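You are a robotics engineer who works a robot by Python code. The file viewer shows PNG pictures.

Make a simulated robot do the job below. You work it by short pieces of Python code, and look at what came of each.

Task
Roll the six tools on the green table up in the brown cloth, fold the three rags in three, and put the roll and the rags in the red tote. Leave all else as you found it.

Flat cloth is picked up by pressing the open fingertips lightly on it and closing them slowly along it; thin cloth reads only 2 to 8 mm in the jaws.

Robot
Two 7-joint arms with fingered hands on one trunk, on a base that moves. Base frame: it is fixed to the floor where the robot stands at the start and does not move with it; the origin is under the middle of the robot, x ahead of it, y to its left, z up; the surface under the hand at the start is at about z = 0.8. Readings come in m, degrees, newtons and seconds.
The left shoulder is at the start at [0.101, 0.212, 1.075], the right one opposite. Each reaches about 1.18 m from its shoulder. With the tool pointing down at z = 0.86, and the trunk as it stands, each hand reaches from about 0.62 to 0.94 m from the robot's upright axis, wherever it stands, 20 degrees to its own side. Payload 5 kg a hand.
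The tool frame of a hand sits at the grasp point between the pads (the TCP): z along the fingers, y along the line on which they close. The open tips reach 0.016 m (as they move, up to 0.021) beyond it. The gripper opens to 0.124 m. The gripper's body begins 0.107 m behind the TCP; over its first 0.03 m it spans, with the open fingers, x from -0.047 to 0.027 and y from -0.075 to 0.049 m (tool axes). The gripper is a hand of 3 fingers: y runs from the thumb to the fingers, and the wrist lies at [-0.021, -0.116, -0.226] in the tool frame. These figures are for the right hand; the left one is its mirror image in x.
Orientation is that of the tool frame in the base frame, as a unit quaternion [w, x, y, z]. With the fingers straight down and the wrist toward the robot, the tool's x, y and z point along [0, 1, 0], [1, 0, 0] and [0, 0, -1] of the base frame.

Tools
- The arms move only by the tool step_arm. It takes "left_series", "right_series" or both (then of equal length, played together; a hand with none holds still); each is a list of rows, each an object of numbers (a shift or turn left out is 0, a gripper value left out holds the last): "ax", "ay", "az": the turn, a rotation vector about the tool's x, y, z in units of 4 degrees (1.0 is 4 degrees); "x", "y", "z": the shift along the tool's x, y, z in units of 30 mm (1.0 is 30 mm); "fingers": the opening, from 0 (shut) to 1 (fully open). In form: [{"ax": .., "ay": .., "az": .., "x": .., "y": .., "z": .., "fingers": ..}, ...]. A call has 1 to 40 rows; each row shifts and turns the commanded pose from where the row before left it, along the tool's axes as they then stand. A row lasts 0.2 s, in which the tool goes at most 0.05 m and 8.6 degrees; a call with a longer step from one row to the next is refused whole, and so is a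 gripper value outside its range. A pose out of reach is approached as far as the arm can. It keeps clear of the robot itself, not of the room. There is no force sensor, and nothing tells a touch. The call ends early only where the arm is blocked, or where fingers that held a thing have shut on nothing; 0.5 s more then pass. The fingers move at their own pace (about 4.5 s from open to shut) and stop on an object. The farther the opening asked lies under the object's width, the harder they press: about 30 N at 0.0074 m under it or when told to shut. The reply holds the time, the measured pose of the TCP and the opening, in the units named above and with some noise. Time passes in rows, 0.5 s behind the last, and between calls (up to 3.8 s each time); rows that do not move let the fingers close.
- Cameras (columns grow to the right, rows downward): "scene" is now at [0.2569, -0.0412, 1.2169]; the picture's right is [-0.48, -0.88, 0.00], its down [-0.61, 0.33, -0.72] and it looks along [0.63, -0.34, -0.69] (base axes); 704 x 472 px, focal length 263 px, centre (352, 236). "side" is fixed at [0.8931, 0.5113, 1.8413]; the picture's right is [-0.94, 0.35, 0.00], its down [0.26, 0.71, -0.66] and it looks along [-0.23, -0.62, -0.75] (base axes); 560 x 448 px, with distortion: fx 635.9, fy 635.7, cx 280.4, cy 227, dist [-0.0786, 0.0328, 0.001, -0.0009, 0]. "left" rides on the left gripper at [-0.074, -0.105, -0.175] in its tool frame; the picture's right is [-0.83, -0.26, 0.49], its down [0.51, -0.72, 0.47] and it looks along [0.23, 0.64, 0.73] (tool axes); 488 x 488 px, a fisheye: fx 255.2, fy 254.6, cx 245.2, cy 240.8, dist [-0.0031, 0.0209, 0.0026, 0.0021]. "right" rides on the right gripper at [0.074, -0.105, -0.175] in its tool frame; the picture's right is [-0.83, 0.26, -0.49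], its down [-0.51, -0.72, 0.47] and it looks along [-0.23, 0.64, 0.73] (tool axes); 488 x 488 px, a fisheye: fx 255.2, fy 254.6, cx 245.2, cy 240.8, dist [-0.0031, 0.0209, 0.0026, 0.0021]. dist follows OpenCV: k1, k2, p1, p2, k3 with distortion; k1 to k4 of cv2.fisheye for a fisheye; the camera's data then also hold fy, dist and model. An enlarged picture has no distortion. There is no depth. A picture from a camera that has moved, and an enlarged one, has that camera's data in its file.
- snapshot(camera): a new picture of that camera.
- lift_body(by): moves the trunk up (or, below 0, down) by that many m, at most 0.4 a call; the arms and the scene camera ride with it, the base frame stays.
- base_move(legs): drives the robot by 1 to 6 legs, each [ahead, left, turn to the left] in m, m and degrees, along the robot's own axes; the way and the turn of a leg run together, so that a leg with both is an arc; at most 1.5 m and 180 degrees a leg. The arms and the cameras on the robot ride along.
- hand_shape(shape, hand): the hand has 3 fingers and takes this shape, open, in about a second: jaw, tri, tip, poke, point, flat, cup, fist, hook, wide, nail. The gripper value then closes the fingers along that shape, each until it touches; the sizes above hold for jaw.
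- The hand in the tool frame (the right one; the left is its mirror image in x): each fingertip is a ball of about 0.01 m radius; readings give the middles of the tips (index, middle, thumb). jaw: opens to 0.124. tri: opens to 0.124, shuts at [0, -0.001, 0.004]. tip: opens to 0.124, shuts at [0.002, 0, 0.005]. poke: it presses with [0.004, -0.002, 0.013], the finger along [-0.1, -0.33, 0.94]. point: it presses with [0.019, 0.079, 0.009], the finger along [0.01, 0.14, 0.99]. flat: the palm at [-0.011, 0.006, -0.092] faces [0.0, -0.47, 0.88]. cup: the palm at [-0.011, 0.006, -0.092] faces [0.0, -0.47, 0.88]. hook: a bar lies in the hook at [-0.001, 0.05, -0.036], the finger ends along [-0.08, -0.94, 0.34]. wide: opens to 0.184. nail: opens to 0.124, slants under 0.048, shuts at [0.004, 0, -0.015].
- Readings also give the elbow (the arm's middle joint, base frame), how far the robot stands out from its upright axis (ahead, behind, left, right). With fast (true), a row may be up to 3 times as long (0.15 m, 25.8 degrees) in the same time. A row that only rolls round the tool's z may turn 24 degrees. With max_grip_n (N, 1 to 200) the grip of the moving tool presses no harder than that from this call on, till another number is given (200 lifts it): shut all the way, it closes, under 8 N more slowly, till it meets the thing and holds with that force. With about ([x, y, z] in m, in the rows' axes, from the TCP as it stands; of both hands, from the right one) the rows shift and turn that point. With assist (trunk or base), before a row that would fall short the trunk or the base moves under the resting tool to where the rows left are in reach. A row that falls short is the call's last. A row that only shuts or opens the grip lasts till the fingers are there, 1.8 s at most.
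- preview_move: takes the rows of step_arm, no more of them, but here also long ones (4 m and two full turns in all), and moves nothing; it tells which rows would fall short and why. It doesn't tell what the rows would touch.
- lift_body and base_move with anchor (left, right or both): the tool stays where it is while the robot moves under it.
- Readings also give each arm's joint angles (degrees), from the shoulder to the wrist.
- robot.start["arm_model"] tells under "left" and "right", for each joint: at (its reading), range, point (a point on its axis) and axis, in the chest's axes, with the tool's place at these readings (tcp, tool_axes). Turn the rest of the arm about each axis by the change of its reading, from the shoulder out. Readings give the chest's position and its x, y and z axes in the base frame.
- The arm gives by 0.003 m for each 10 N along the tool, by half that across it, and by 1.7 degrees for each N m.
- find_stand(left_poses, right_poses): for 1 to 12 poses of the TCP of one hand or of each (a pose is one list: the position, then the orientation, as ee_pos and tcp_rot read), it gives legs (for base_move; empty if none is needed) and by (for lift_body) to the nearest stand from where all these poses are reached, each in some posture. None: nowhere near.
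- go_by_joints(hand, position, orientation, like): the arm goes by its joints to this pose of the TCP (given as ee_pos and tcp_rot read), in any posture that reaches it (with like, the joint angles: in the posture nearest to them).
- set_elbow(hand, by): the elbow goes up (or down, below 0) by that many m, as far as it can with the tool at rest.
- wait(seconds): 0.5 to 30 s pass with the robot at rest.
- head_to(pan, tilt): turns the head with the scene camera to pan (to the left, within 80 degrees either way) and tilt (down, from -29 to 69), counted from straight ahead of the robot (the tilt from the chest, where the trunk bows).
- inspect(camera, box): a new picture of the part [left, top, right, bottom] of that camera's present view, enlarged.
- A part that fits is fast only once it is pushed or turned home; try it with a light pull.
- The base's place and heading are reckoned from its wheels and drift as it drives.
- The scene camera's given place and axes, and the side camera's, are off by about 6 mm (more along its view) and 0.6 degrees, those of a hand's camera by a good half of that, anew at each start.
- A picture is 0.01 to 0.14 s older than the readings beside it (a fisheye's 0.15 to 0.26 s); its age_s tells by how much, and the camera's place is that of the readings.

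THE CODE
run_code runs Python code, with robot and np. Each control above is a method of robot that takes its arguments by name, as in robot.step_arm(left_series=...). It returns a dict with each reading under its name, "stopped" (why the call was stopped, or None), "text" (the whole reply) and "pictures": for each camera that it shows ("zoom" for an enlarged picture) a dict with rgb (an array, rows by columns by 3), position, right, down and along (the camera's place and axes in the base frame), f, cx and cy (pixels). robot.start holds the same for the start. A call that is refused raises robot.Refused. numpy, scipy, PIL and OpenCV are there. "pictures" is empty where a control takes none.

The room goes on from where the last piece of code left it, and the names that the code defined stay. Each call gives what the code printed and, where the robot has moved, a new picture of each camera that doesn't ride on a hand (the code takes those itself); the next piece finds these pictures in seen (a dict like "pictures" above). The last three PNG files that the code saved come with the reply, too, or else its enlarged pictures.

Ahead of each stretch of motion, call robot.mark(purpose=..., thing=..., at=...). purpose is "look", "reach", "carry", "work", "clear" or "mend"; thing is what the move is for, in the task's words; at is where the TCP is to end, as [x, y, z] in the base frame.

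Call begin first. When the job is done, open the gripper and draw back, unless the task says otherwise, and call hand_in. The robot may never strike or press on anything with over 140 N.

Request:
begin()

```text
The code runs in /workdir/runs/start0.
t: 0.0
left_ee_pos: [0.6471, 0.014, 0.9603]
left_tcp_rot: [-0.004, 0.708, 0.706, -0.001]
left_opening: 0.1235
left_shape: jaw
left_fingertips: [[-0.0089, 0.0711, 0.0044], [0.0165, 0.0717, 0.0051], [-0.0001, -0.0721, 0.0017]]
left_joint angles: [131.2, 36.9, -79.2, 126.5, 64.0, -97.5, 85.2]
left_elbow: [0.503, 0.4709, 1.1138]
right_ee_pos: [0.575, -0.6044, 1.0254]
right_tcp_rot: [0.004, 0.708, 0.706, 0.0]
right_opening: 0.1235
right_shape: jaw
right_fingertips: [[0.0089, 0.0705, 0.0038], [-0.0156, 0.072, 0.0053], [-0.0006, -0.0718, 0.0016]]
right_joint angles: [47.6, 140.3, -33.2, 112.3, -32.6, 26.3, 161.1]
right_elbow: [0.0639, -0.5319, 1.4298]
trunk travel left (down, up): [-0.264, 0.3]
robot x, y, heading: [0.0031, 0.0013, -0.0]
stands out: [0.75, 0.3, 0.55, 0.7]
chest position: [0.0853, 0.0, 1.0873]
chest axes: [[0.8017, 0.0001, -0.5978], [-0.0002, 1.0, 0.0], [0.5977, 0.0001, 0.8017]]
head pan, tilt: [-28.6, 43.9]
at 0 s; pictures: scene, side
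```

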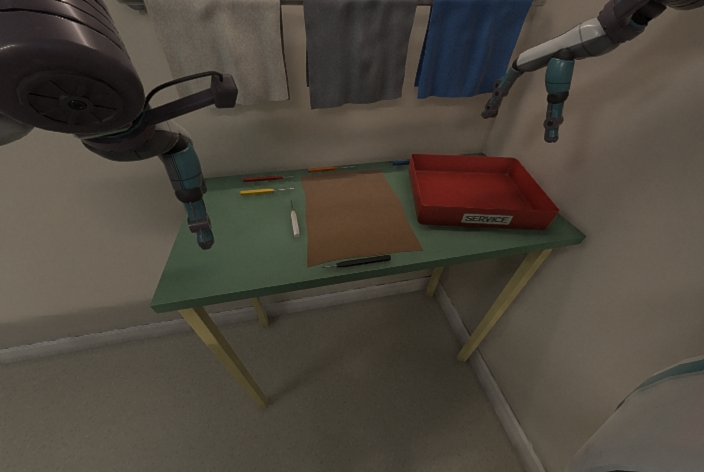

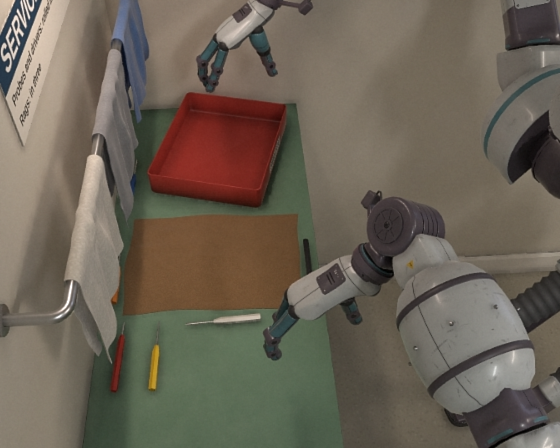

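```python
import json, os
from PIL import Image
print(robot.start.keys())
for k,v in robot.start['pictures'].items():
    print(k, {a:(b if a!='rgb' else b.shape) for a,b in v.items()})
print(robot.start['arm_model'])
def save(p,name,s=1):
    im=Image.fromarray(p['rgb'] if isinstance(p,dict) else p)
    if s!=1: im=im.resize((int(im.width*s),int(im.height*s)),Image.LANCZOS)
    im.save(name)
r=robot.inspect(camera='scene',box=[200,130,460,300]); z1=r['pictures']['zoom']; print({a:(b if a!='rgb' else b.shape) for a,b in z1.items()})
save(z1,'a.png')
r=robot.inspect(camera='side',box=[0,0,140,160]); save(r['pictures']['zoom'],'b.png')
r=robot.inspect(camera='side',box=[60,160,340,420]); z3=r['pictures']['zoom']; save(z3,'c.png')
```

```text
dict_keys(['stopped', 'text', 't', 'left_ee_pos', 'left_tcp_rot', 'left_opening', 'left_shape', 'left_fingertips', 'left_joint angles', 'left_elbow', 'right_ee_pos', 'right_tcp_rot', 'right_opening', 'right_shape', 'right_fingertips', 'right_joint angles', 'right_elbow', 'trunk travel left (down, up)', 'robot x, y, heading', 'stands out', 'chest position', 'chest axes', 'head pan, tilt', 'pictures', 'arm_model'])
scene {'position': array([ 0.2569, -0.0412,  1.2169]), 'right': array([-0.4791, -0.8778,  0.    ]), 'down': array([-0.6092,  0.3325, -0.72  ]), 'along': array([ 0.632 , -0.3449, -0.694 ]), 'f': 262.8, 'cx': 352.0, 'cy': 236.0, 'age_s': 0.036, 'rgb': (472, 704, 3)}
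right {'position': array([ 0.4684, -0.5308,  1.198 ]), 'right': array([ 0.2595, -0.8284,  0.4964]), 'down': array([-0.7191, -0.5088, -0.4733]), 'along': array([ 0.6447, -0.2341, -0.7277]), 'f': 255.2, 'cx': 245.2, 'cy': 240.8, 'fy': 254.6, 'dist': array([-0.0031,  0.0209,  0.0026,  0.0021]), 'model': 'fisheye', 'age_s': 0.168, 'rgb': (488, 488, 3)}
left {'position': array([ 0.5425, -0.0608,  1.135 ]), 'right': array([-0.266 , -0.8271, -0.4951]), 'down': array([-0.7248,  0.5103, -0.463 ]), 'along': array([ 0.6355,  0.2356, -0.7352]), 'f': 255.2, 'cx': 245.2, 'cy': 240.8, 'fy': 254.6, 'dist': array([-0.0031,  0.0209,  0.0026,  0.0021]), 'model': 'fisheye', 'age_s': 0.178, 'rgb': (488, 488, 3)}
side {'position': array([0.8931, 0.5113, 1.8413]), 'right': array([-0.9378,  0.3471,  0.    ]), 'down': array([ 0.2611,  0.7055, -0.6589]), 'along': array([-0.2287, -0.6179, -0.7523]), 'f': 635.9, 'cx': 280.4, 'cy': 227.0, 'fy': 635.7, 'dist': array([-0.0786,  0.0328,  0.001 , -0.0009,  0.    ]), 'model': 'radial', 'age_s': 0.08, 'rgb': (448, 560, 3)}
{'left': {'at': [131.2, 36.86, -79.23, 126.48, 64.04, -97.47, 85.21], 'range': [[-66.0, 170.0], [-23.0, 147.0], [-147.0, 147.0], [2.0, 144.0], [-164.0, 164.0], [-115.0, 115.0], [-172.0, 172.0]], 'point': [[0.02, 0.1279, 0.0], [0.02, 0.2117, 0.0], [0.1064, 0.2978, 0.0756], [0.3195, 0.4705, 0.2711], [0.3295, 0.3313, 0.3134], [0.2994, 0.0344, 0.347], [0.3521, 0.0345, 0.3312]], 'axis': [[0.0, -1.0, 0.0], [-0.6587, 0.0, 0.7524], [-0.602, -0.5999, -0.527], [0.7314, -0.1495, -0.6653], [0.1003, 0.9887, -0.1118], [-0.2862, -0.079, -0.9549], [-0.9579, -0.0019, 0.2873]], 'slides': [False, False, False, False, False, False, False], 'tcp': [0.5263, 0.0137, 0.2337], 'tool_axes': [[-0.0005, 1.0, 0.0049], [0.8059, -0.0025, 0.5921], [0.5921, 0.0042, -0.8059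]]}, 'right': {'at': [47.64, 140.33, -33.22, 112.34, -32.55, 26.32, 161.12], 'range': [[-66.0, 170.0], [-23.0, 147.0], [-147.0, 147.0], [2.0, 144.0], [-164.0, 164.0], [-115.0, 115.0], [-172.0, 172.0]], 'point': [[0.02, -0.128, 0.0], [0.02, -0.2117, 0.0], [-0.0616, -0.3034, 0.0744], [-0.2226, -0.5323, 0.2618], [-0.0922, -0.5801, 0.3064], [0.201, -0.6244, 0.3535], [0.2539, -0.6246, 0.3383]], 'axis': [[0.0, -1.0, 0.0], [-0.6738, 0.0, -0.7389], [-0.5687, -0.6384, 0.5186], [-0.0255, 0.6439, 0.7647], [0.9766, -0.1474, 0.1567], [0.0934, 0.9467, 0.3082], [0.9613, -0.0052, -0.2756]], 'slides': [False, False, False, False, False, False, False], 'tcp': [0.4293, -0.6044, 0.243], 'tool_axes': [[0.0045, 1.0, -0.003], [0.7986, -0.0018, 0.6018], [0.6018, -0.0051, -0.7986]]}}
{'position': array([ 0.2569, -0.0412,  1.2169]), 'right': array([-0.4791, -0.8778,  0.    ]), 'down': array([-0.6092,  0.3325, -0.72  ]), 'along': array([ 0.632 , -0.3449, -0.694 ]), 'f': 711.5, 'cx': 411.6, 'cy': 292.9, 'age_s': 0.036, 'rgb': (472, 704, 3)}
at 0 s; pictures: a.png, b.png, c.png
```

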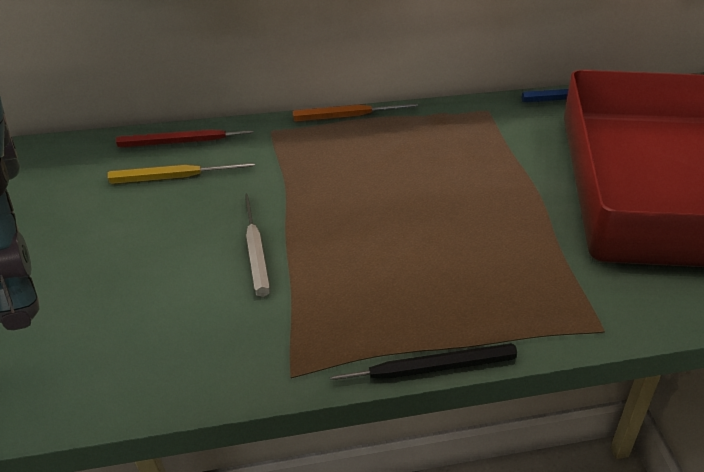

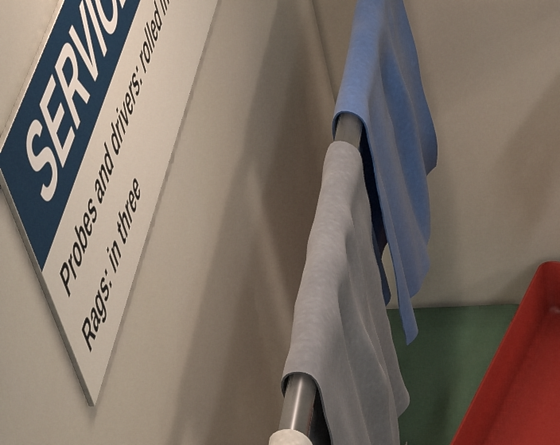

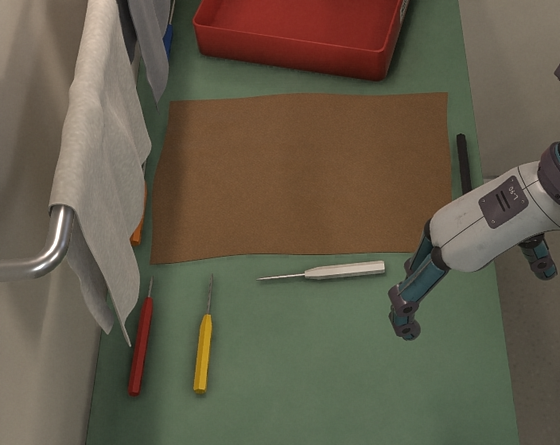

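```python
S0=robot.start['pictures']
save(S0['left'],'a.png',2); save(S0['right'],'b.png',2); save(S0['scene'],'c.png',2)
```

```text
at 0 s; pictures: a.png, b.png, c.png
```

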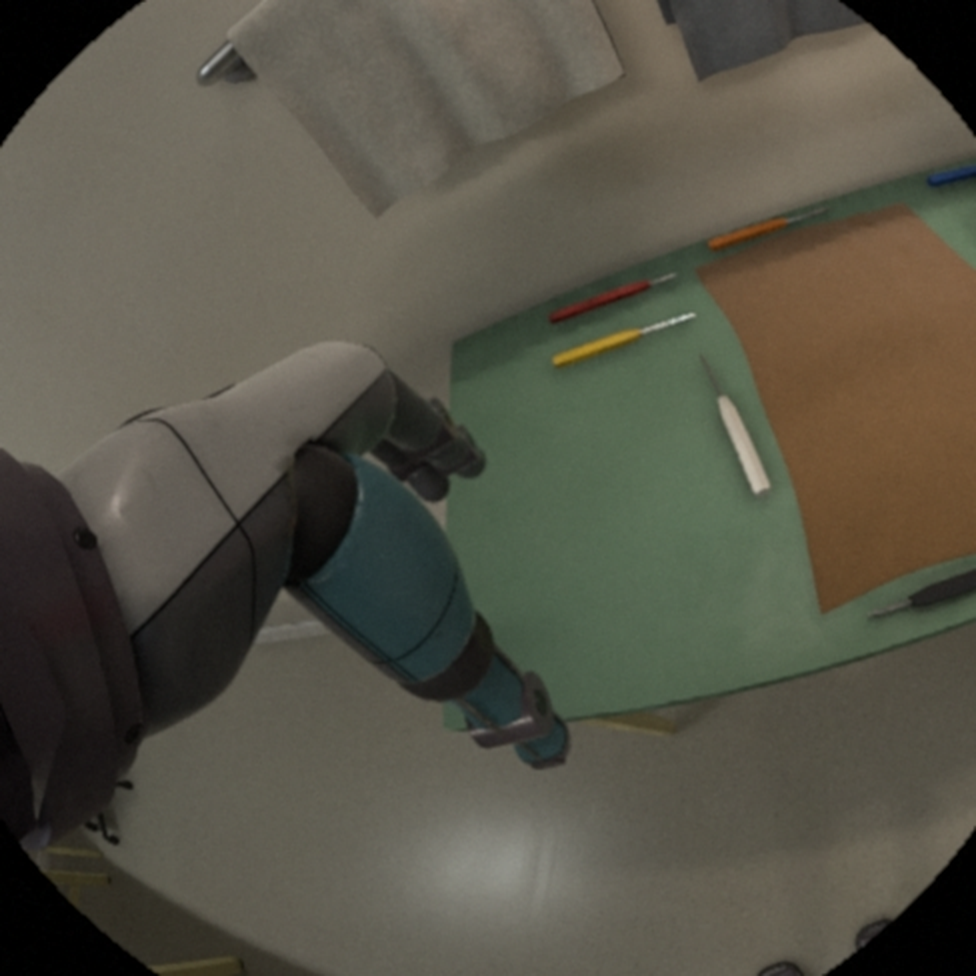

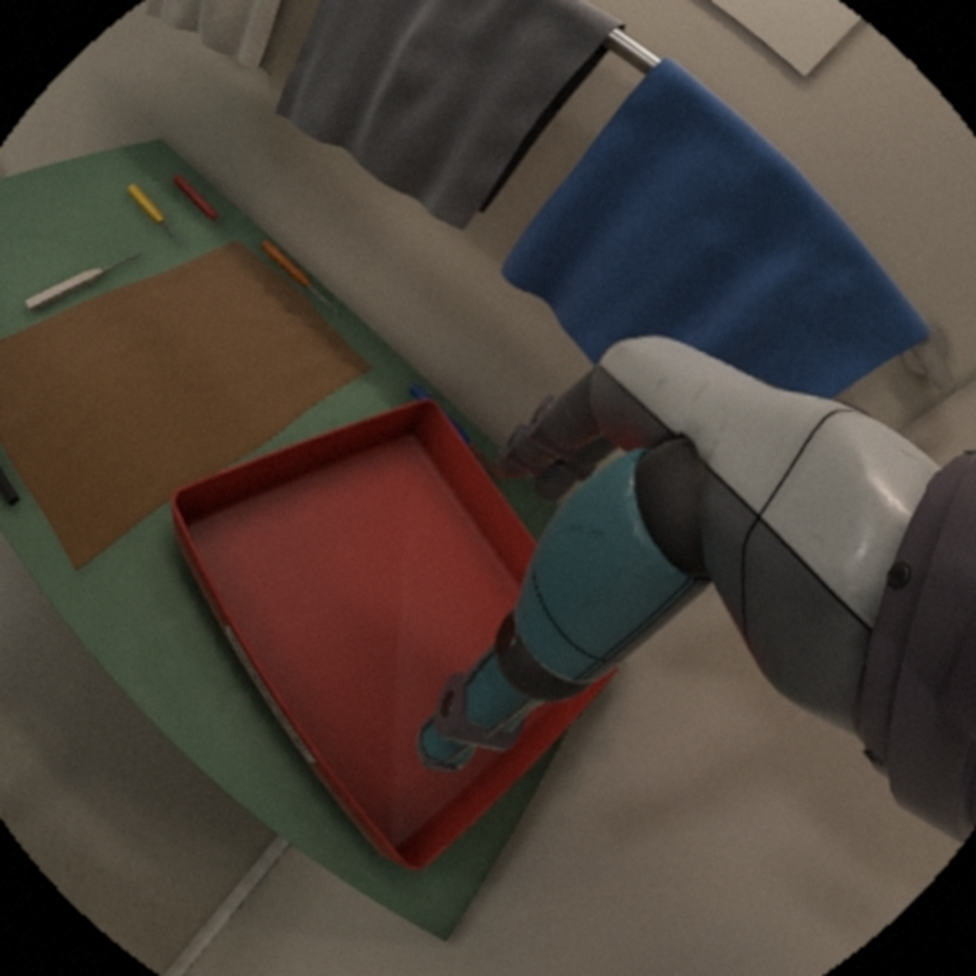

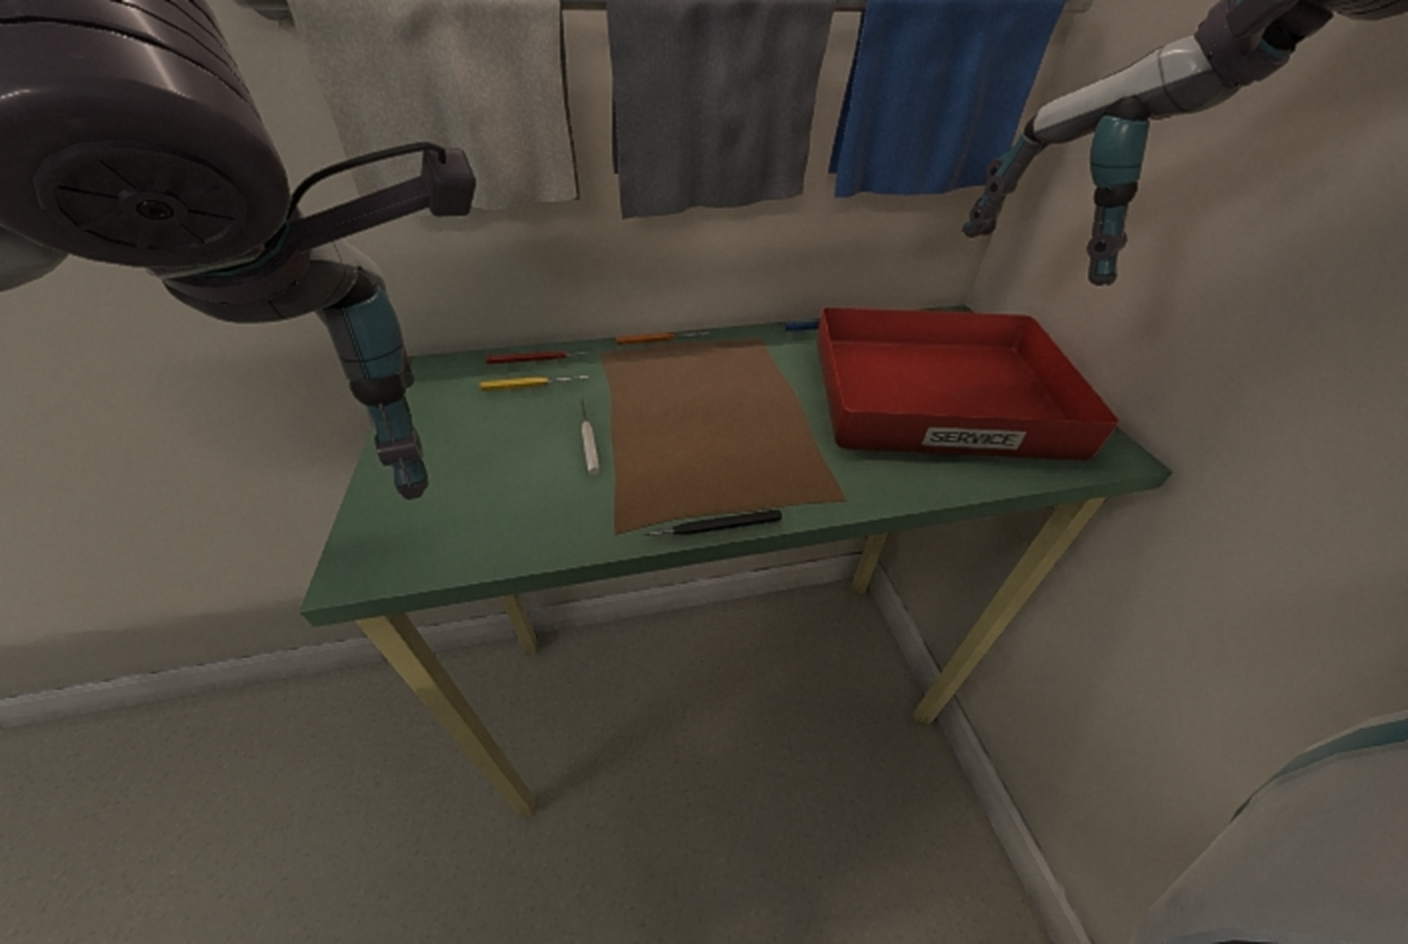

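```python
import cv2
from scipy.spatial.transform import Rotation as Rot
np.set_printoptions(precision=4,suppress=True,linewidth=160)
def camR(c): return np.array([c['right'],c['down'],c['along']]).T
def camK(c): return np.array([[c['f'],0,c['cx']],[0,c.get('fy',c['f']),c['cy']],[0,0,1.]])
def ray(c,uv):
    p=np.array(uv,float).reshape(-1,1,2)
    m=c.get('model')
    if m=='fisheye': n=cv2.fisheye.undistortPoints(p,camK(c),np.array(c['dist'],float).reshape(4,1))
    elif m=='radial': n=cv2.undistortPoints(p,camK(c),np.array(c['dist'],float))
    else: n=cv2.undistortPoints(p,camK(c),None)
    n=n.reshape(-1,2); d=np.c_[n,np.ones(len(n))]@camR(c).T
    d/=np.linalg.norm(d,axis=1)[:,None]
    return d[0] if np.ndim(uv)==1 else d
def onz(c,uv,z):
    d=ray(c,uv); o=np.array(c['position'])
    return o+d*((z-o[2])/d[...,2:3])
def proj(c,P):
    P=np.array(P,float); q=(P.reshape(-1,3)-c['position'])@camR(c)
    m=c.get('model')
    if m=='fisheye':
        r=np.hypot(q[:,0],q[:,1]); th=np.arctan2(r,q[:,2]); k=c['dist']
        td=th*(1+k[0]*th**2+k[1]*th**4+k[2]*th**6+k[3]*th**8); s=td/np.maximum(r,1e-9)
        uv=np.c_[c['cx']+c['f']*q[:,0]*s,c['cy']+c['fy']*q[:,1]*s]
    else:
        uv=cv2.projectPoints(q.reshape(-1,1,3),np.zeros(3),np.zeros(3),camK(c),np.array(c['dist'],float) if m=='radial' else None)[0].reshape(-1,2)
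    return uv[0] if P.ndim==1 else uv
def tri(*obs):
    A=np.zeros((3,3));b=np.zeros(3);L=[]
    for c,uv in obs:
        d=ray(c,uv);o=np.array(c['position']);M=np.eye(3)-np.outer(d,d);A+=M;b+=M@o;L.append((M,o))
    p=np.linalg.solve(A,b)
    return p,np.array([np.linalg.norm(M@(p-o)) for M,o in L])
sc,sd,lc,rc=S0['scene'],S0['side'],S0['left'],S0['right']
print('cloth NL',tri((z1,(291,377)),(lc,(411.5,306))))
print('cloth NR',tri((z1,(605,332)),(z3,(447,93)),(rc,(38.5,284))))
print('cloth FL',tri((z1,(272,131)),(z3,(151,264)),(lc,(348.5,134)),(rc,(120,120.5))))
print('cloth FR',tri((z1,(492,113)),(z3,(170,101)),(lc,(453,102.5)),(rc,(185.5,185.5))))
print('white tip',tri((z1,(247,194)),(z3,(257,279))),tri((z1,(262,292)),(z3,(385,267))))
for n,uv in dict(NL=(151.5,305),NR=(585,236),FR=(482,152.5)).items(): print(n,onz(sc,uv,0.8))
print('FL', onz(lc,(227,171),0.8),onz(rc,(80,70),0.8), 'NR',onz(rc,(223,469),0.8), onz(sd,(297,103),0.8))
```

```text
cloth NL (array([ 0.5963, -0.1255,  0.8048]), array([0.0014, 0.0014]))
cloth NR (array([ 0.5292, -0.3717,  0.7915]), array([0.0022, 0.0039, 0.004 ]))
cloth FL (array([ 0.9461, -0.2417,  0.7919]), array([0.003 , 0.0026, 0.005 , 0.0056]))
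cloth FR (array([ 0.8723, -0.4857,  0.7881]), array([0.0016, 0.0027, 0.0046, 0.0051]))
white tip (array([ 0.8343, -0.1725,  0.8026]), array([0.0002, 0.0002])) (array([ 0.6935, -0.1368,  0.8043]), array([0.0002, 0.0002]))
NL [0.6523 0.1534 0.8   ]
NR [ 0.3814 -0.7159  0.8   ]
FR [ 0.7843 -0.8341  0.8   ]
FL [1.0489 0.029  0.8   ] [1.0582 0.0113 0.8   ] NR [ 0.3903 -0.7519  0.8   ] [ 0.3845 -0.7365  0.8   ]
at 0 s; pictures: none, as the robot has not moved
```

```python
robot.mark(purpose="look",thing="the sign and the three rags on the rail",at=[0.647,0.014,0.96])
r=robot.head_to(pan=-24,tilt=10)
print(r['text'])
H1=r['pictures']['scene'] if 'scene' in r['pictures'] else robot.snapshot(camera='scene')['pictures']['scene']
save(H1,'a.png',2)
```

```text
t: 1.4
left_ee_pos: [0.6471, 0.014, 0.9603]
left_tcp_rot: [-0.004, 0.708, 0.706, -0.001]
left_opening: 0.1235
left_shape: jaw
left_fingertips: [[-0.0089, 0.0711, 0.0044], [0.0165, 0.0717, 0.0051], [-0.0001, -0.0721, 0.0017]]
left_joint angles: [131.2, 36.9, -79.2, 126.5, 64.0, -97.5, 85.2]
left_elbow: [0.503, 0.4709, 1.1138]
right_ee_pos: [0.575, -0.6044, 1.0254]
right_tcp_rot: [0.004, 0.708, 0.706, 0.0]
right_opening: 0.1235
right_shape: jaw
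right_fingertips: [[0.0089, 0.0705, 0.0038], [-0.0156, 0.072, 0.0053], [-0.0006, -0.0718, 0.0016]]
right_joint angles: [47.6, 140.3, -33.2, 112.3, -32.6, 26.3, 161.1]
right_elbow: [0.0639, -0.5319, 1.4298]
trunk travel left (down, up): [-0.264, 0.3]
robot x, y, heading: [0.0031, 0.0013, -0.0]
stands out: [0.75, 0.3, 0.55, 0.7]
chest position: [0.0853, 0.0, 1.0873]
chest axes: [[0.8017, 0.0001, -0.5977], [-0.0002, 1.0, 0.0], [0.5977, 0.0001, 0.8017]]
head pan, tilt: [-24.0, 10.1]
at 1 s; pictures: scene, side, a.png
```

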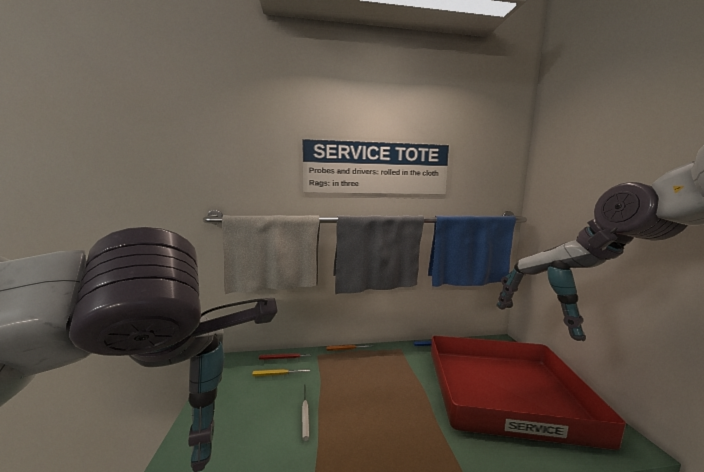

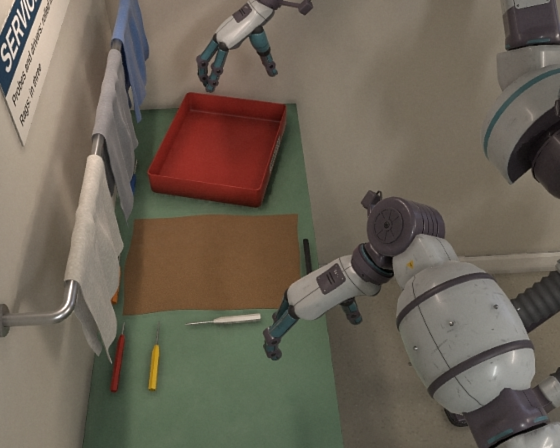

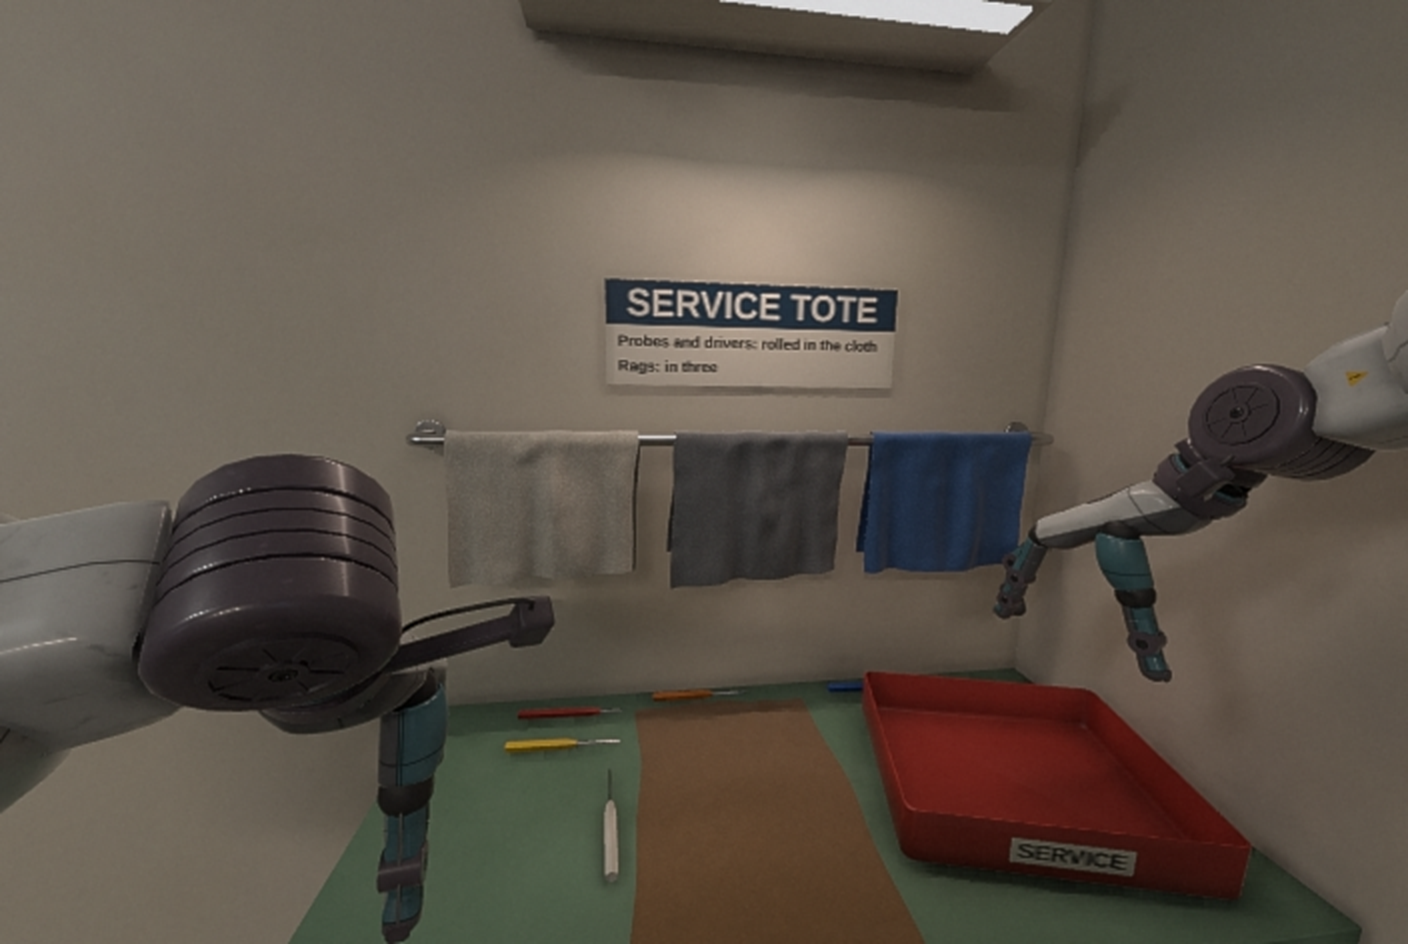

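```python
def zoom(cam,box,name=None,s=1):
    p=robot.inspect(camera=cam,box=[int(b) for b in box])['pictures']['zoom']
    if name: save(p,name,s)
    return p
za=zoom('scene',[195,185,375,305],'a.png',1.5)
zb=zoom('scene',[370,185,550,305],'b.png',1.5)
zc=zoom('side',[0,130,200,390],'c.png',1.5)
print(za['rgb'].shape,zb['rgb'].shape,zc['rgb'].shape)
```

```text
(472, 704, 3) (472, 704, 3) (445, 560, 3)
at 1 s; pictures: a.png, b.png, c.png
```

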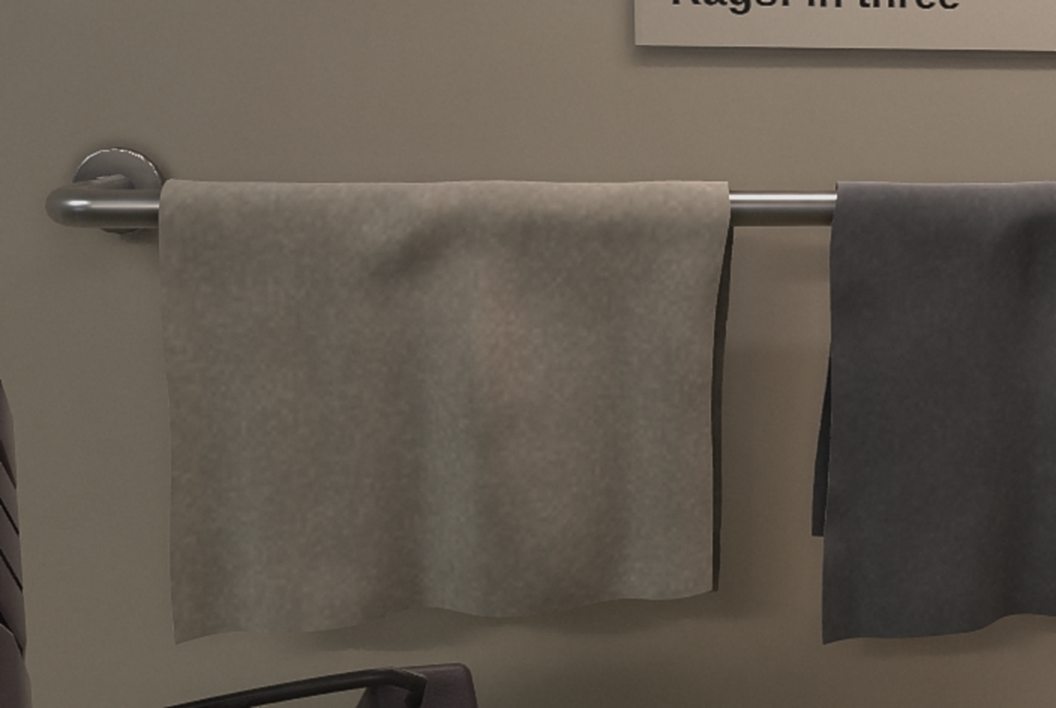

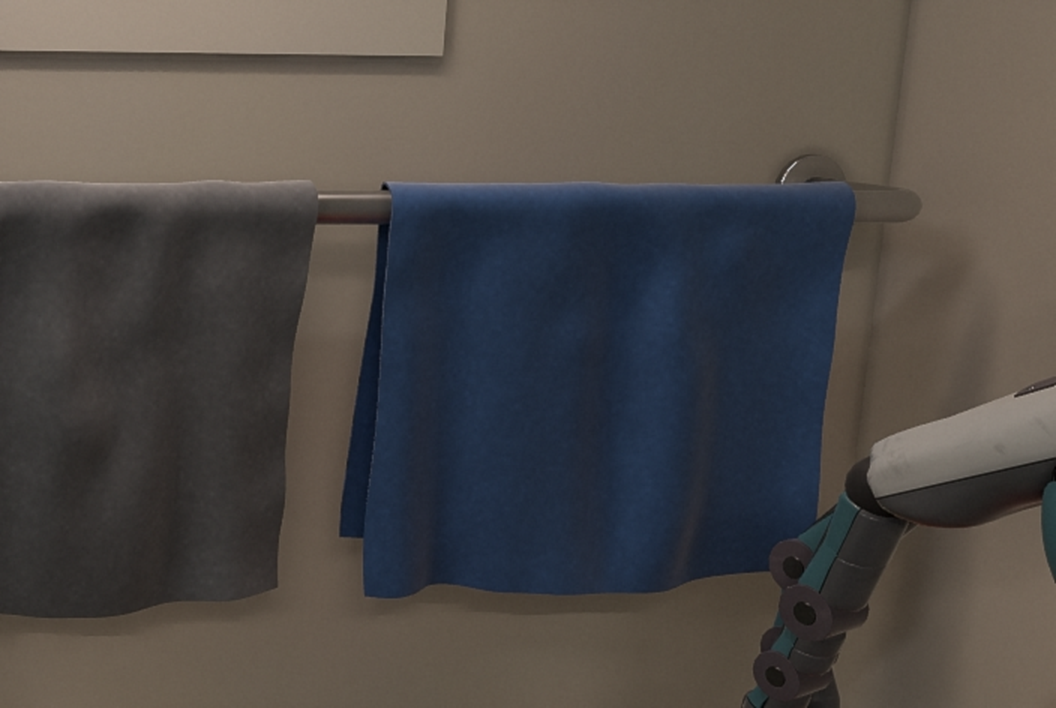

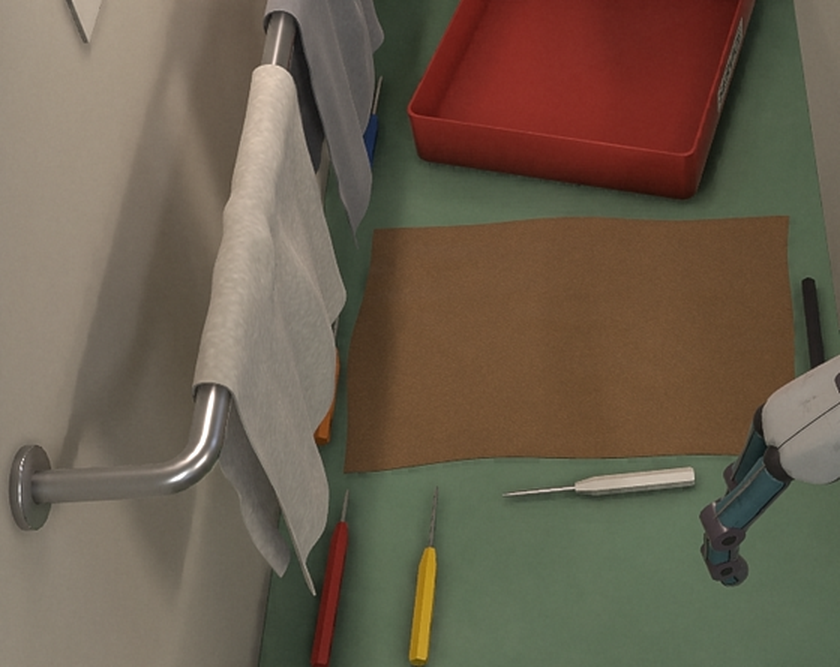

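```python
# table edges for heading
def fitline(P):
    P=np.array(P)[:,:2]; m=P.mean(0); d=np.linalg.svd(P-m)[2][0]; 
    if d[1]<0:d=-d
    return m,np.degrees(np.arctan2(d[1],d[0]))-90
print(fitline([onz(sc,(151.5,305),.795),onz(sc,(585,236),.795)]), fitline([onz(sd,(297,103),.795),onz(sd,(343,447),.795)]))
TH=np.radians(-16.6)
U=np.array([np.cos(TH),np.sin(TH),0]);V=np.array([-np.sin(TH),np.cos(TH),0]);Z=np.array([0,0,1.])
RT=np.array([U,V,Z]).T
def T(p): return np.array(p)@RT
def B(p): return np.array(p)@RT.T
def tt(n,*o):
    p,e=tri(*o); print(n,T(p),e); return T(p)
k=1.5
tt('beige top L',(za,(161/k,182/k)),(zc,(207/k,383/k)))
tt('beige top R',(za,(728/k,182/k)),(zc,(270/k,66/k)))
tt('beige bot L front',(za,(176/k,645/k)),(zc,(313/k,596/k)),(lc,(189,108.5)))
tt('beige bot R front',(za,(713/k,590/k)),(zc,(346/k,295/k)),(lc,(311,37)))
tt('grey bot L front',(za,(823/k,644/k)),(zc,(357/k,237/k)),(lc,(350,40)),(rc,(138.5,55)))
tt('grey bot R front',(zb,(278/k,588/k)),(zc,(384/k,36/k)),(rc,(232,114)))
tt('grey top R',(zb,(316/k,183/k)),(rc,(312,12)),(sd,(113,50)))
tt('blue top L',(zb,(386/k,184/k)),(rc,(332,29)),(sd,(117,39)))
tt('blue top R',(zb,(850/k,183/k)),(rc,(465,167)))
tt('blue bot L',(zb,(365/k,597/k)),(rc,(251,136)))
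tt('rail flange L',(za,(118/k,190/k)),(zc,(30/k,487/k)))
tt('sign BR',(zb,(443/k,55/k)),(rc,(403,37.5)))
tt('sign BL',(za,(636/k,45/k)),(zc,(87/k,42/k)))
print('tote')
tt('tote rim FL',(z1,(577,71)),(zc,(409/k,110/k)),(rc,(214,200)))
tt('tote rim NL',(z1,(604,210)),(zc,(695/k,155/k)),(rc,(87,248)))
tt('tote rim NR',(sc,(558,210.5)),(sd,(287,104)),(rc,(208,433)))
tt('tote rim FR',(sc,(515.5,158)),(sd,(188,93)))
print('table')
for n,uv in dict(NL=(151.5,305),NR=(585,236),FR=(482,152.5)).items(): print(n,T(onz(sc,uv,0.795)))
print('FL', T(onz(lc,(227,171),0.795)),T(onz(rc,(80,70),0.795)), 'NR',T(onz(rc,(223,469),0.795)), T(onz(sd,(297,103),0.795)))
tt('NR',(sc,(585,236)),(rc,(223,469)),(sd,(297,103)))
tt('cloth NL',(z1,(291,377)),(lc,(411.5,306)))
tt('cloth NR',(z1,(605,332)),(z3,(447,93)),(rc,(38.5,284)))
tt('cloth FL',(z1,(272,131)),(z3,(151,264)),(lc,(348.5,134)),(rc,(120,120.5)))
tt('cloth FR',(z1,(492,113)),(z3,(170,101)),(lc,(453,102.5)),(rc,(185.5,185.5)))
for n,a in dict(white=[(262,292),(252,226),(247,194)],yellow=[(109,177),(201,170),(255,165)],red=[(117,141),(225,134),(253,132)],orange=[(294,116),(373,109),(418,105)],blue=[(523,96),(567,93)],black=[(516,352),(371,372),(332,379)]).items():
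    print(n,[T(onz(z1,uv,0.802)) for uv in a])
```

```text
(array([ 0.52  , -0.2842]), np.float64(-17.31207129814274)) (array([ 0.5147, -0.2951]), np.float64(-16.50547142187915))
beige top L [0.9394 0.266  1.2116] [0.0015 0.0015]
beige top R [0.9397 0.0349 1.2086] [0.0013 0.0013]
beige bot L front [0.9283 0.2707 1.0102] [0.0048 0.0017 0.005 ]
beige bot R front [0.9306 0.0477 1.0216] [0.0051 0.0034 0.0027]
grey bot L front [ 0.933  -0.009   0.9993] [0.0067 0.0081 0.0067 0.005 ]
grey bot R front [ 0.9373 -0.2325  1.0112] [0.0015 0.0118 0.0117]
grey top R [ 0.945  -0.246   1.2068] [0.0044 0.0038 0.0013]
blue top L [ 0.9425 -0.2802  1.2057] [0.005  0.0027 0.0029]
blue top R [ 0.9499 -0.5185  1.2044] [0.0059 0.0059]
blue bot L [ 0.9553 -0.2819  1.0012] [0.0031 0.0031]
rail flange L [1.0174 0.3122 1.2004] [0.0007 0.0007]
sign BR [ 1.0258 -0.344   1.2646] [0.0056 0.0056]
sign BL [1.0185 0.0757 1.2666] [0.002 0.002]
tote
tote rim FL [ 0.9399 -0.298   0.8532] [0.0048 0.0022 0.0041]
tote rim NL [ 0.6961 -0.2299  0.8503] [0.0039 0.0069 0.0067]
tote rim NR [ 0.6184 -0.5268  0.8481] [0.0065 0.0083 0.0064]
tote rim FR [ 0.8605 -0.5908  0.8464] [0.0034 0.0034]
table
NL [0.5852 0.3369 0.795 ]
NR [ 0.5738 -0.5844  0.795 ]
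FR [ 0.9987 -0.5825  0.795 ]
FL [1.0037 0.3309 0.795 ] [1.016  0.3218 0.795 ] NR [ 0.5887 -0.612   0.795 ] [ 0.5783 -0.6024  0.795 ]
NR [ 0.5842 -0.6157  0.7812] [0.0071 0.0056 0.0078]
cloth NL [0.6073 0.05   0.8048] [0.0014 0.0014]
cloth NR [ 0.6133 -0.205   0.7915] [0.0022 0.0039 0.004 ]
cloth FL [0.9757 0.0386 0.7919] [0.003  0.0026 0.005  0.0056]
cloth FR [ 0.9747 -0.2163  0.7881] [0.0016 0.0027 0.0046 0.0051]
white [array([0.7062, 0.0671, 0.802 ]), array([0.7977, 0.0709, 0.802 ]), array([0.8495, 0.0732, 0.802 ])]
yellow [array([0.9079, 0.2083, 0.802 ]), array([0.9012, 0.1174, 0.802 ]), array([0.8988, 0.0628, 0.802 ])]
red [array([0.9763, 0.206 , 0.802 ]), array([0.9664, 0.0917, 0.802 ]), array([0.9642, 0.0615, 0.802 ])]
orange [array([0.989 , 0.0144, 0.802 ]), array([ 0.9858, -0.0758,  0.802 ]), array([ 0.9839, -0.1283,  0.802 ])]
blue [array([ 0.9787, -0.2538,  0.802 ]), array([ 0.9747, -0.3072,  0.802 ])]
black [array([ 0.5977, -0.121 ,  0.802 ]), array([ 0.6013, -0.0079,  0.802 ]), array([0.6007, 0.0217, 0.802 ])]
at 1 s; pictures: none, as the robot has not moved
```

```python
ha=zoom('scene',[480,170,704,350],'a.png',1.5)
hb=zoom('side',[180,0,330,110],'b.png',1.5)
hc=zoom('side',[240,180,460,370],'c.png',1.5)
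print(ha['rgb'].shape,hb['rgb'].shape,hc['rgb'].shape)
```

```text
(472, 704, 3) (445, 560, 3) (445, 560, 3)
at 1 s; pictures: a.png, b.png, c.png
```

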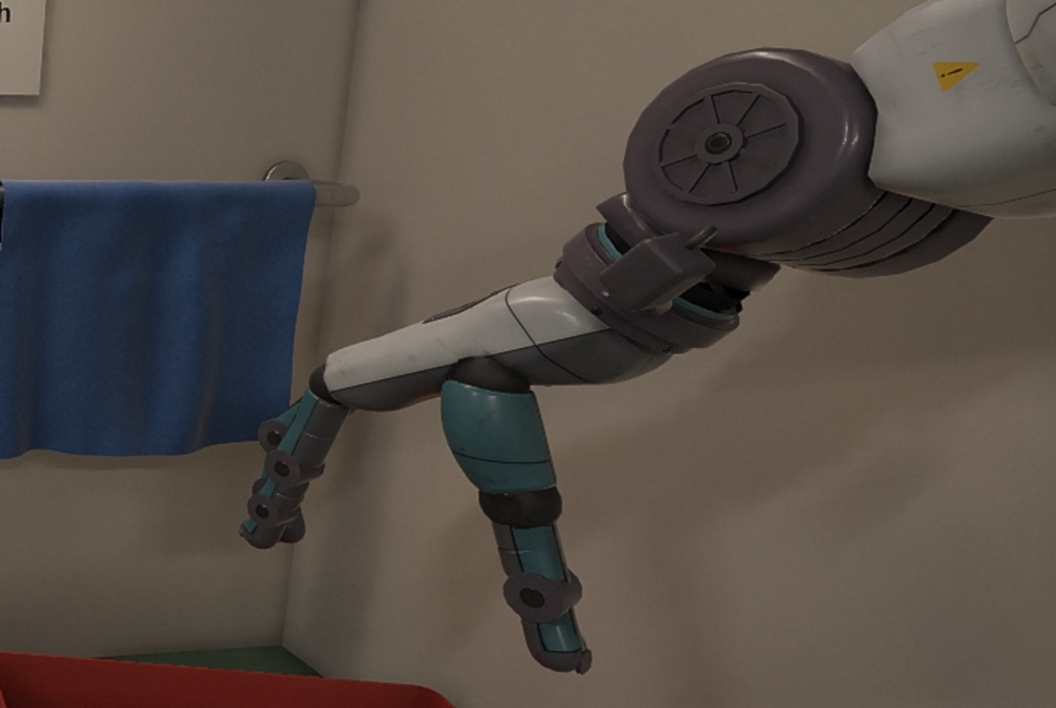

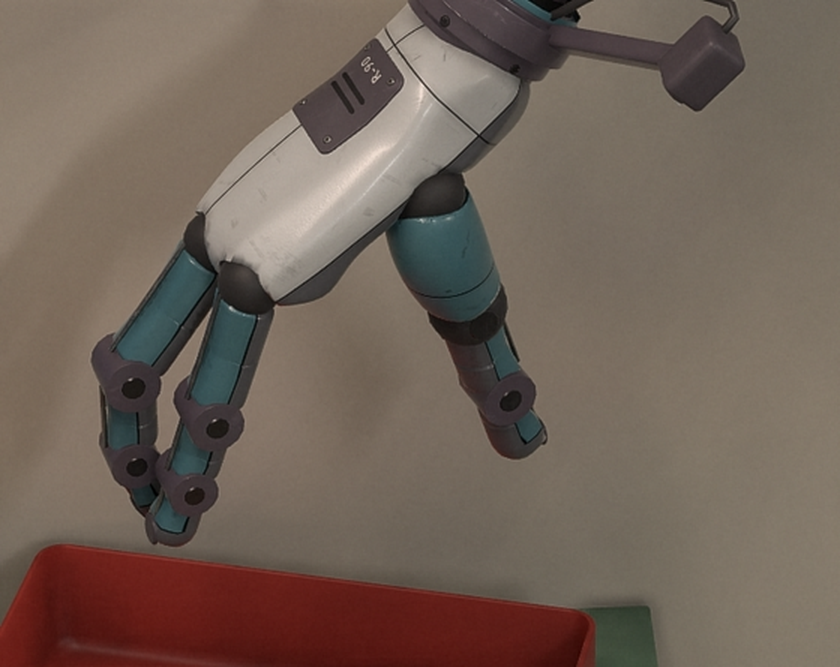

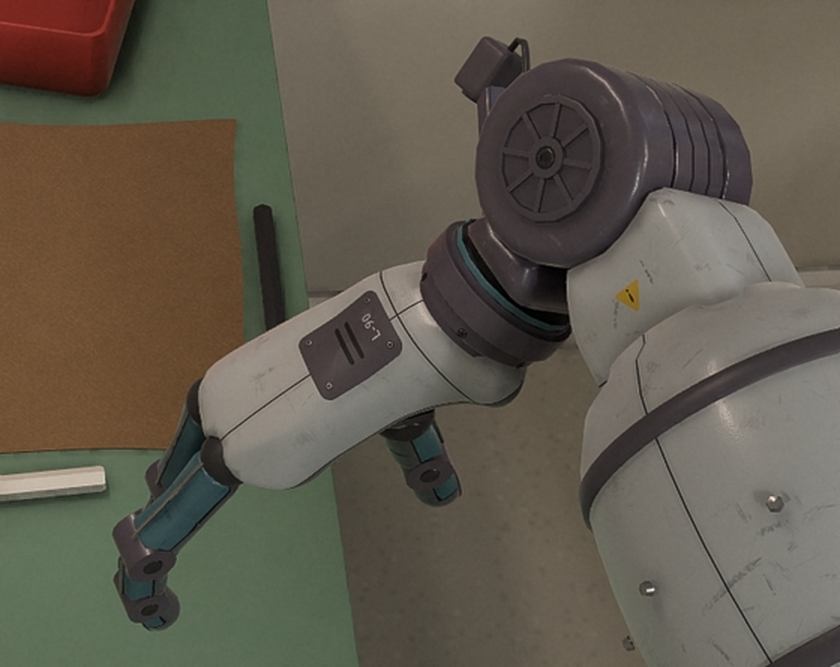

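```python
from scipy.optimize import least_squares
def q2R(q): return Rot.from_quat([q[1],q[2],q[3],q[0]]).as_matrix()
def R2q(R):
    q=Rot.from_matrix(R).as_quat(); return [q[3],q[0],q[1],q[2]]
for c,n in [(sc,'scene'),(z1,'scene'),(za,'scene'),(zb,'scene'),(ha,'scene'),(H1,'scene'),(sd,'side'),(z3,'side'),(zc,'side'),(hb,'side'),(hc,'side'),(lc,'left'),(rc,'right')]: c['name']=n
CAL={n:np.zeros(6) for n in ['scene','side','left','right']}
def fix(c,cal=None):
    x=(cal or CAL)[c['name']]; R=camR(c); R2=R@Rot.from_rotvec(x[:3]).as_matrix()
    d=dict(c); d['position']=np.array(c['position'])+R@x[3:]; d['right'],d['down'],d['along']=R2.T
    return d
k=1.5
def K(a,b): return (a/k,b/k)
OBS={ # name: (obs list, prior (xyz,sig) or 'table')
'beigeBL':([(za,K(176,645)),(zc,K(313,596)),(lc,(189,108.5))],None),
'beigeBR':([(za,K(713,590)),(lc,(311,37))],None),
'greyBL':([(za,K(823,644)),(zc,K(357,237)),(lc,(350,40)),(rc,(138.5,55))],None),
'greyBR':([(zb,K(278,588)),(rc,(232,114))],None),
'blueBL':([(zb,K(365,597)),(rc,(251,136))],None),
'signBR':([(zb,K(443,55)),(rc,(403,37.5))],None),
'signBL':([(za,K(636,45)),(zc,K(87,42))],None),
'cNL':([(z1,(291,377)),(lc,(411.5,306))],'table'),
'cNR':([(z1,(605,332)),(z3,(447,93)),(rc,(38.5,284)),(hc,K(235,120))],'table'),
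'cFL':([(z1,(272,131)),(z3,(151,264)),(lc,(348.5,134)),(rc,(120,120.5)),(zc,K(344,472))],'table'),
'cFR':([(z1,(492,113)),(z3,(170,101)),(lc,(453,102.5)),(rc,(185.5,185.5)),(zc,K(373,229))],'table'),
'tNR':([(sc,(585,236)),(rc,(223,469)),(sd,(297,103)),(hb,K(651,606))],'table'),
'tFL':([(lc,(227,171)),(rc,(80,70))],'table'),
'whitetip':([(z1,(247,194)),(z3,(257,279)),(zc,K(502,496)),(lc,(350.5,176)),(rc,(70,127))],None),
'yeltip':([(z1,(255,165)),(zc,K(436,486)),(lc,(347.5,158))],None),
'redtip':([(z1,(253,132)),(zc,K(347,488)),(lc,(338,138))],None),
'toteFL':([(z1,(577,71)),(zc,K(409,110)),(rc,(214,200))],None),
'toteNL':([(z1,(604,210)),(zc,K(695,155)),(rc,(87,248))],None),
}
st=robot.start
def tip(st,h,i): return np.array(st[h+'_ee_pos'])+q2R(st[h+'_tcp_rot'])@np.array(st[h+'_fingertips'][i])
OBS['Rthumb']=([(ha,K(562,647)),(hb,K(517,433)),(rc,(222,371))],(tip(st,'right',2),0.003))
OBS['Rindex']=([(ha,K(262,530)),(hb,K(172,521))],(tip(st,'right',0),0.003))
OBS['Lthumb']=([(hc,K(437,481)),(lc,(271,371)),(sc,(205.5,241))],(tip(st,'left',2),0.003))
OBS['Lmid']=([(hc,K(158,608))],(tip(st,'left',1),0.003))
def bundle(OBS,verbose=True):
    names=list(OBS); cams=['scene','side','left','right']
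    P0=[OBS[n][1][0] if isinstance(OBS[n][1],tuple) else tri(*OBS[n][0])[0] for n in names]
    x0=np.r_[np.zeros(24),0.797,np.ravel(P0)]
    def res(x,det=False):
        cal={c:x[6*i:6*i+6] for i,c in enumerate(cams)}; r=[]
        for c in cams:
            s=1 if c in('scene','side') else .6
            r+=list(cal[c][:3]/(np.radians(.5)*s))+list(cal[c][3:]/(np.array([.004,.004,.007])*(s if s==1 else .8)))
        for j,n in enumerate(names):
            P=x[25+3*j:28+3*j]; es=[]
            for c,uv in OBS[n][0]:
                e=proj(fix(c,cal),P)-np.array(uv)-0.5*0; sg=1.0 if c['f']<700 else 1.8
                r+=list(e/sg); es.append(e.round(1))
            pr=OBS[n][1]
            if isinstance(pr,str): r.append((P[2]-x[24]-(0.002 if n[0]=='c' else 0))/0.001)
            elif pr is not None: r+=list((P-pr[0])/pr[1])
            if det: print(n,T(P),es, (P-pr[0]) if isinstance(pr,tuple) else '')
        return np.array(r)
    s=least_squares(res,x0,loss='soft_l1',x_scale=0.01)
    if verbose: res(s.x,True)
    return {c:s.x[6*i:6*i+6] for i,c in enumerate(cams)},s.x[24]
CAL,ZT=bundle(OBS); print(CAL,ZT)
```

```text
beigeBL [0.9289 0.2673 1.0141] [array([-0.4,  0.5]), array([-0.6, -1.1]), array([-0.1,  0.1])] 
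beigeBR [0.9592 0.04   1.0202] [array([-0.2, -0.3]), array([0.2, 0.2])] 
greyBL [ 0.9322 -0.0102  1.0031] [array([ 1.1, -1. ]), array([0.1, 6.9]), array([-0.1, -0.4]), array([-0.5,  0.5])] 
greyBR [ 0.9382 -0.2389  1.0195] [array([-0.2, -1. ]), array([-0.3,  0.6])] 
blueBL [ 0.9399 -0.2839  1.012 ] [array([0. , 0.1]), array([ 0., -0.])] 
signBR [ 1.0218 -0.3457  1.27  ] [array([ 0.1, -0.4]), array([-0.2,  0.1])] 
signBL [1.0195 0.0737 1.2694] [array([ 0.1, -0.2]), array([0. , 0.2])] 
cNL [0.613  0.0456 0.7988] [array([1.3, 0.4]), array([-0.7, -0.1])] 
cNR [ 0.6119 -0.2069  0.7989] [array([-0.5, -0. ]), array([-0.1, -0. ]), array([-0.1,  0.9]), array([-0.7,  0.6])] 
cFL [0.9742 0.0372 0.7987] [array([0.6, 1. ]), array([-1. , -0.8]), array([-0.5,  0.2]), array([-0.3, -0.2]), array([ 0.1, -0.3])] 
cFR [ 0.9725 -0.2166  0.798 ] [array([-1.4, -0.3]), array([ 1.4, -0.6]), array([-0.3, -0.6]), array([ 1. , -0.4]), array([ 2.1, -0.5])] 
tNR [ 0.5834 -0.6087  0.7968] [array([1.5, 0. ]), array([-0.5,  0.3]), array([-0.8,  0.1]), array([-1. ,  0.7])] 
tFL [1.017  0.3321 0.7966] [array([0.3, 0.1]), array([-0. , -0.9])] 
whitetip [0.8506 0.0697 0.8045] [array([-0.3,  0.3]), array([-0.9, -0.1]), array([ 0.4, -0.8]), array([0.2, 0.9]), array([ 0.5, -0.7])] 
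yeltip [0.901  0.0597 0.8045] [array([-0.4,  0.4]), array([0.4, 0.7]), array([ 0.4, -0.8])] 
redtip [0.9681 0.0587 0.8046] [array([-0.3, -0. ]), array([0.5, 1.6]), array([ 0.7, -1. ])] 
toteFL [ 0.9374 -0.2979  0.8602] [array([-1.2, -0.2]), array([2.3, 0.5]), array([1.1, 0.1])] 
toteNL [ 0.6968 -0.2314  0.8561] [array([1.3, 0.2]), array([-4.3,  0.5]), array([-0.6, -0.1])] 
Rthumb [ 0.6536 -0.435   1.02  ] [array([-0.2,  0.3]), array([ 0.4, -1.8]), array([ 0.1, -0.3])] [-0.0011  0.0012 -0.0034]
Rindex [ 0.7897 -0.3853  1.0195] [array([-0.1,  0.1]), array([ 0.2, -0.8])] [ 0.0012  0.0009 -0.0025]
Lthumb [0.5496 0.1757 0.9599] [array([0.1, 0.4]), array([-0. ,  0.2]), array([ 0. , -0.1])] [ 0.0019 -0.0027  0.0008]
Lmid [0.6839 0.2327 0.9555] [array([0.7, 0.3])] [ 0.0031 -0.0027  0.0007]
{'scene': array([ 0.01  ,  0.0056, -0.0127,  0.0013,  0.0019, -0.0028]), 'side': array([ 0.0034, -0.0023, -0.0027,  0.0013,  0.0003,  0.0008]), 'left': array([ 0.0107,  0.001 , -0.0038, -0.0018, -0.0018, -0.0049]), 'right': array([-0.0002, -0.0031,  0.0033, -0.0014,  0.0008, -0.0033])} 0.7966461550619228
at 1 s; pictures: none, as the robot has not moved
```

```python
from PIL import ImageDraw
def ortho(c,ur=(0.55,1.05),vr=(-0.35,0.35),z=0.80,ppm=1500,name=None,grid=0.05,gain=1.5,marks=()):
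    c=fix(c); H=int((ur[1]-ur[0])*ppm); W=int((vr[1]-vr[0])*ppm)
    uu=ur[1]-(np.arange(H)+.5)/ppm; vv=vr[1]-(np.arange(W)+.5)/ppm
    G=np.stack(np.broadcast_arrays(uu[:,None],vv[None,:],np.array(z)),-1).reshape(-1,3)
    uv=proj(c,B(G)).reshape(H,W,2).astype(np.float32)
    im=cv2.remap(c['rgb'],uv[...,0],uv[...,1],cv2.INTER_CUBIC)
    im=np.clip(im.astype(float)*gain,0,255).astype(np.uint8)
    im=Image.fromarray(im); d=ImageDraw.Draw(im,'RGBA')
    if grid:
        for u in np.arange(np.ceil(ur[0]/grid)*grid,ur[1],grid):
            y=(ur[1]-u)*ppm; d.line([(0,y),(W,y)],fill=(255,255,255,60)); d.text((2,y+1),'%.2f'%u,fill=(255,255,0))
        for v in np.arange(np.ceil(vr[0]/grid)*grid,vr[1],grid):
            x=(vr[1]-v)*ppm; d.line([(x,0),(x,H)],fill=(255,255,255,60)); d.text((x+2,2),'%.2f'%v,fill=(255,255,0))
    for m in marks:
        x=(vr[1]-m[1])*ppm;y=(ur[1]-m[0])*ppm; d.ellipse([x-3,y-3,x+3,y+3],outline=(0,255,255))
    if name: im.save(name)
    return im
def zoom(cam,box,name=None,s=1):
    p=robot.inspect(camera=cam,box=[int(b) for b in box])['pictures']['zoom']; p['name']=cam
    if name: save(p,name,s)
    return p
ortho(z1,z=0.803,name='a.png'); ortho(z3,z=0.803,name='b.png')
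zd=zoom('scene',[315,325,445,375],'c.png',1.5)
```

```text
at 1 s; pictures: a.png, b.png, c.png
```

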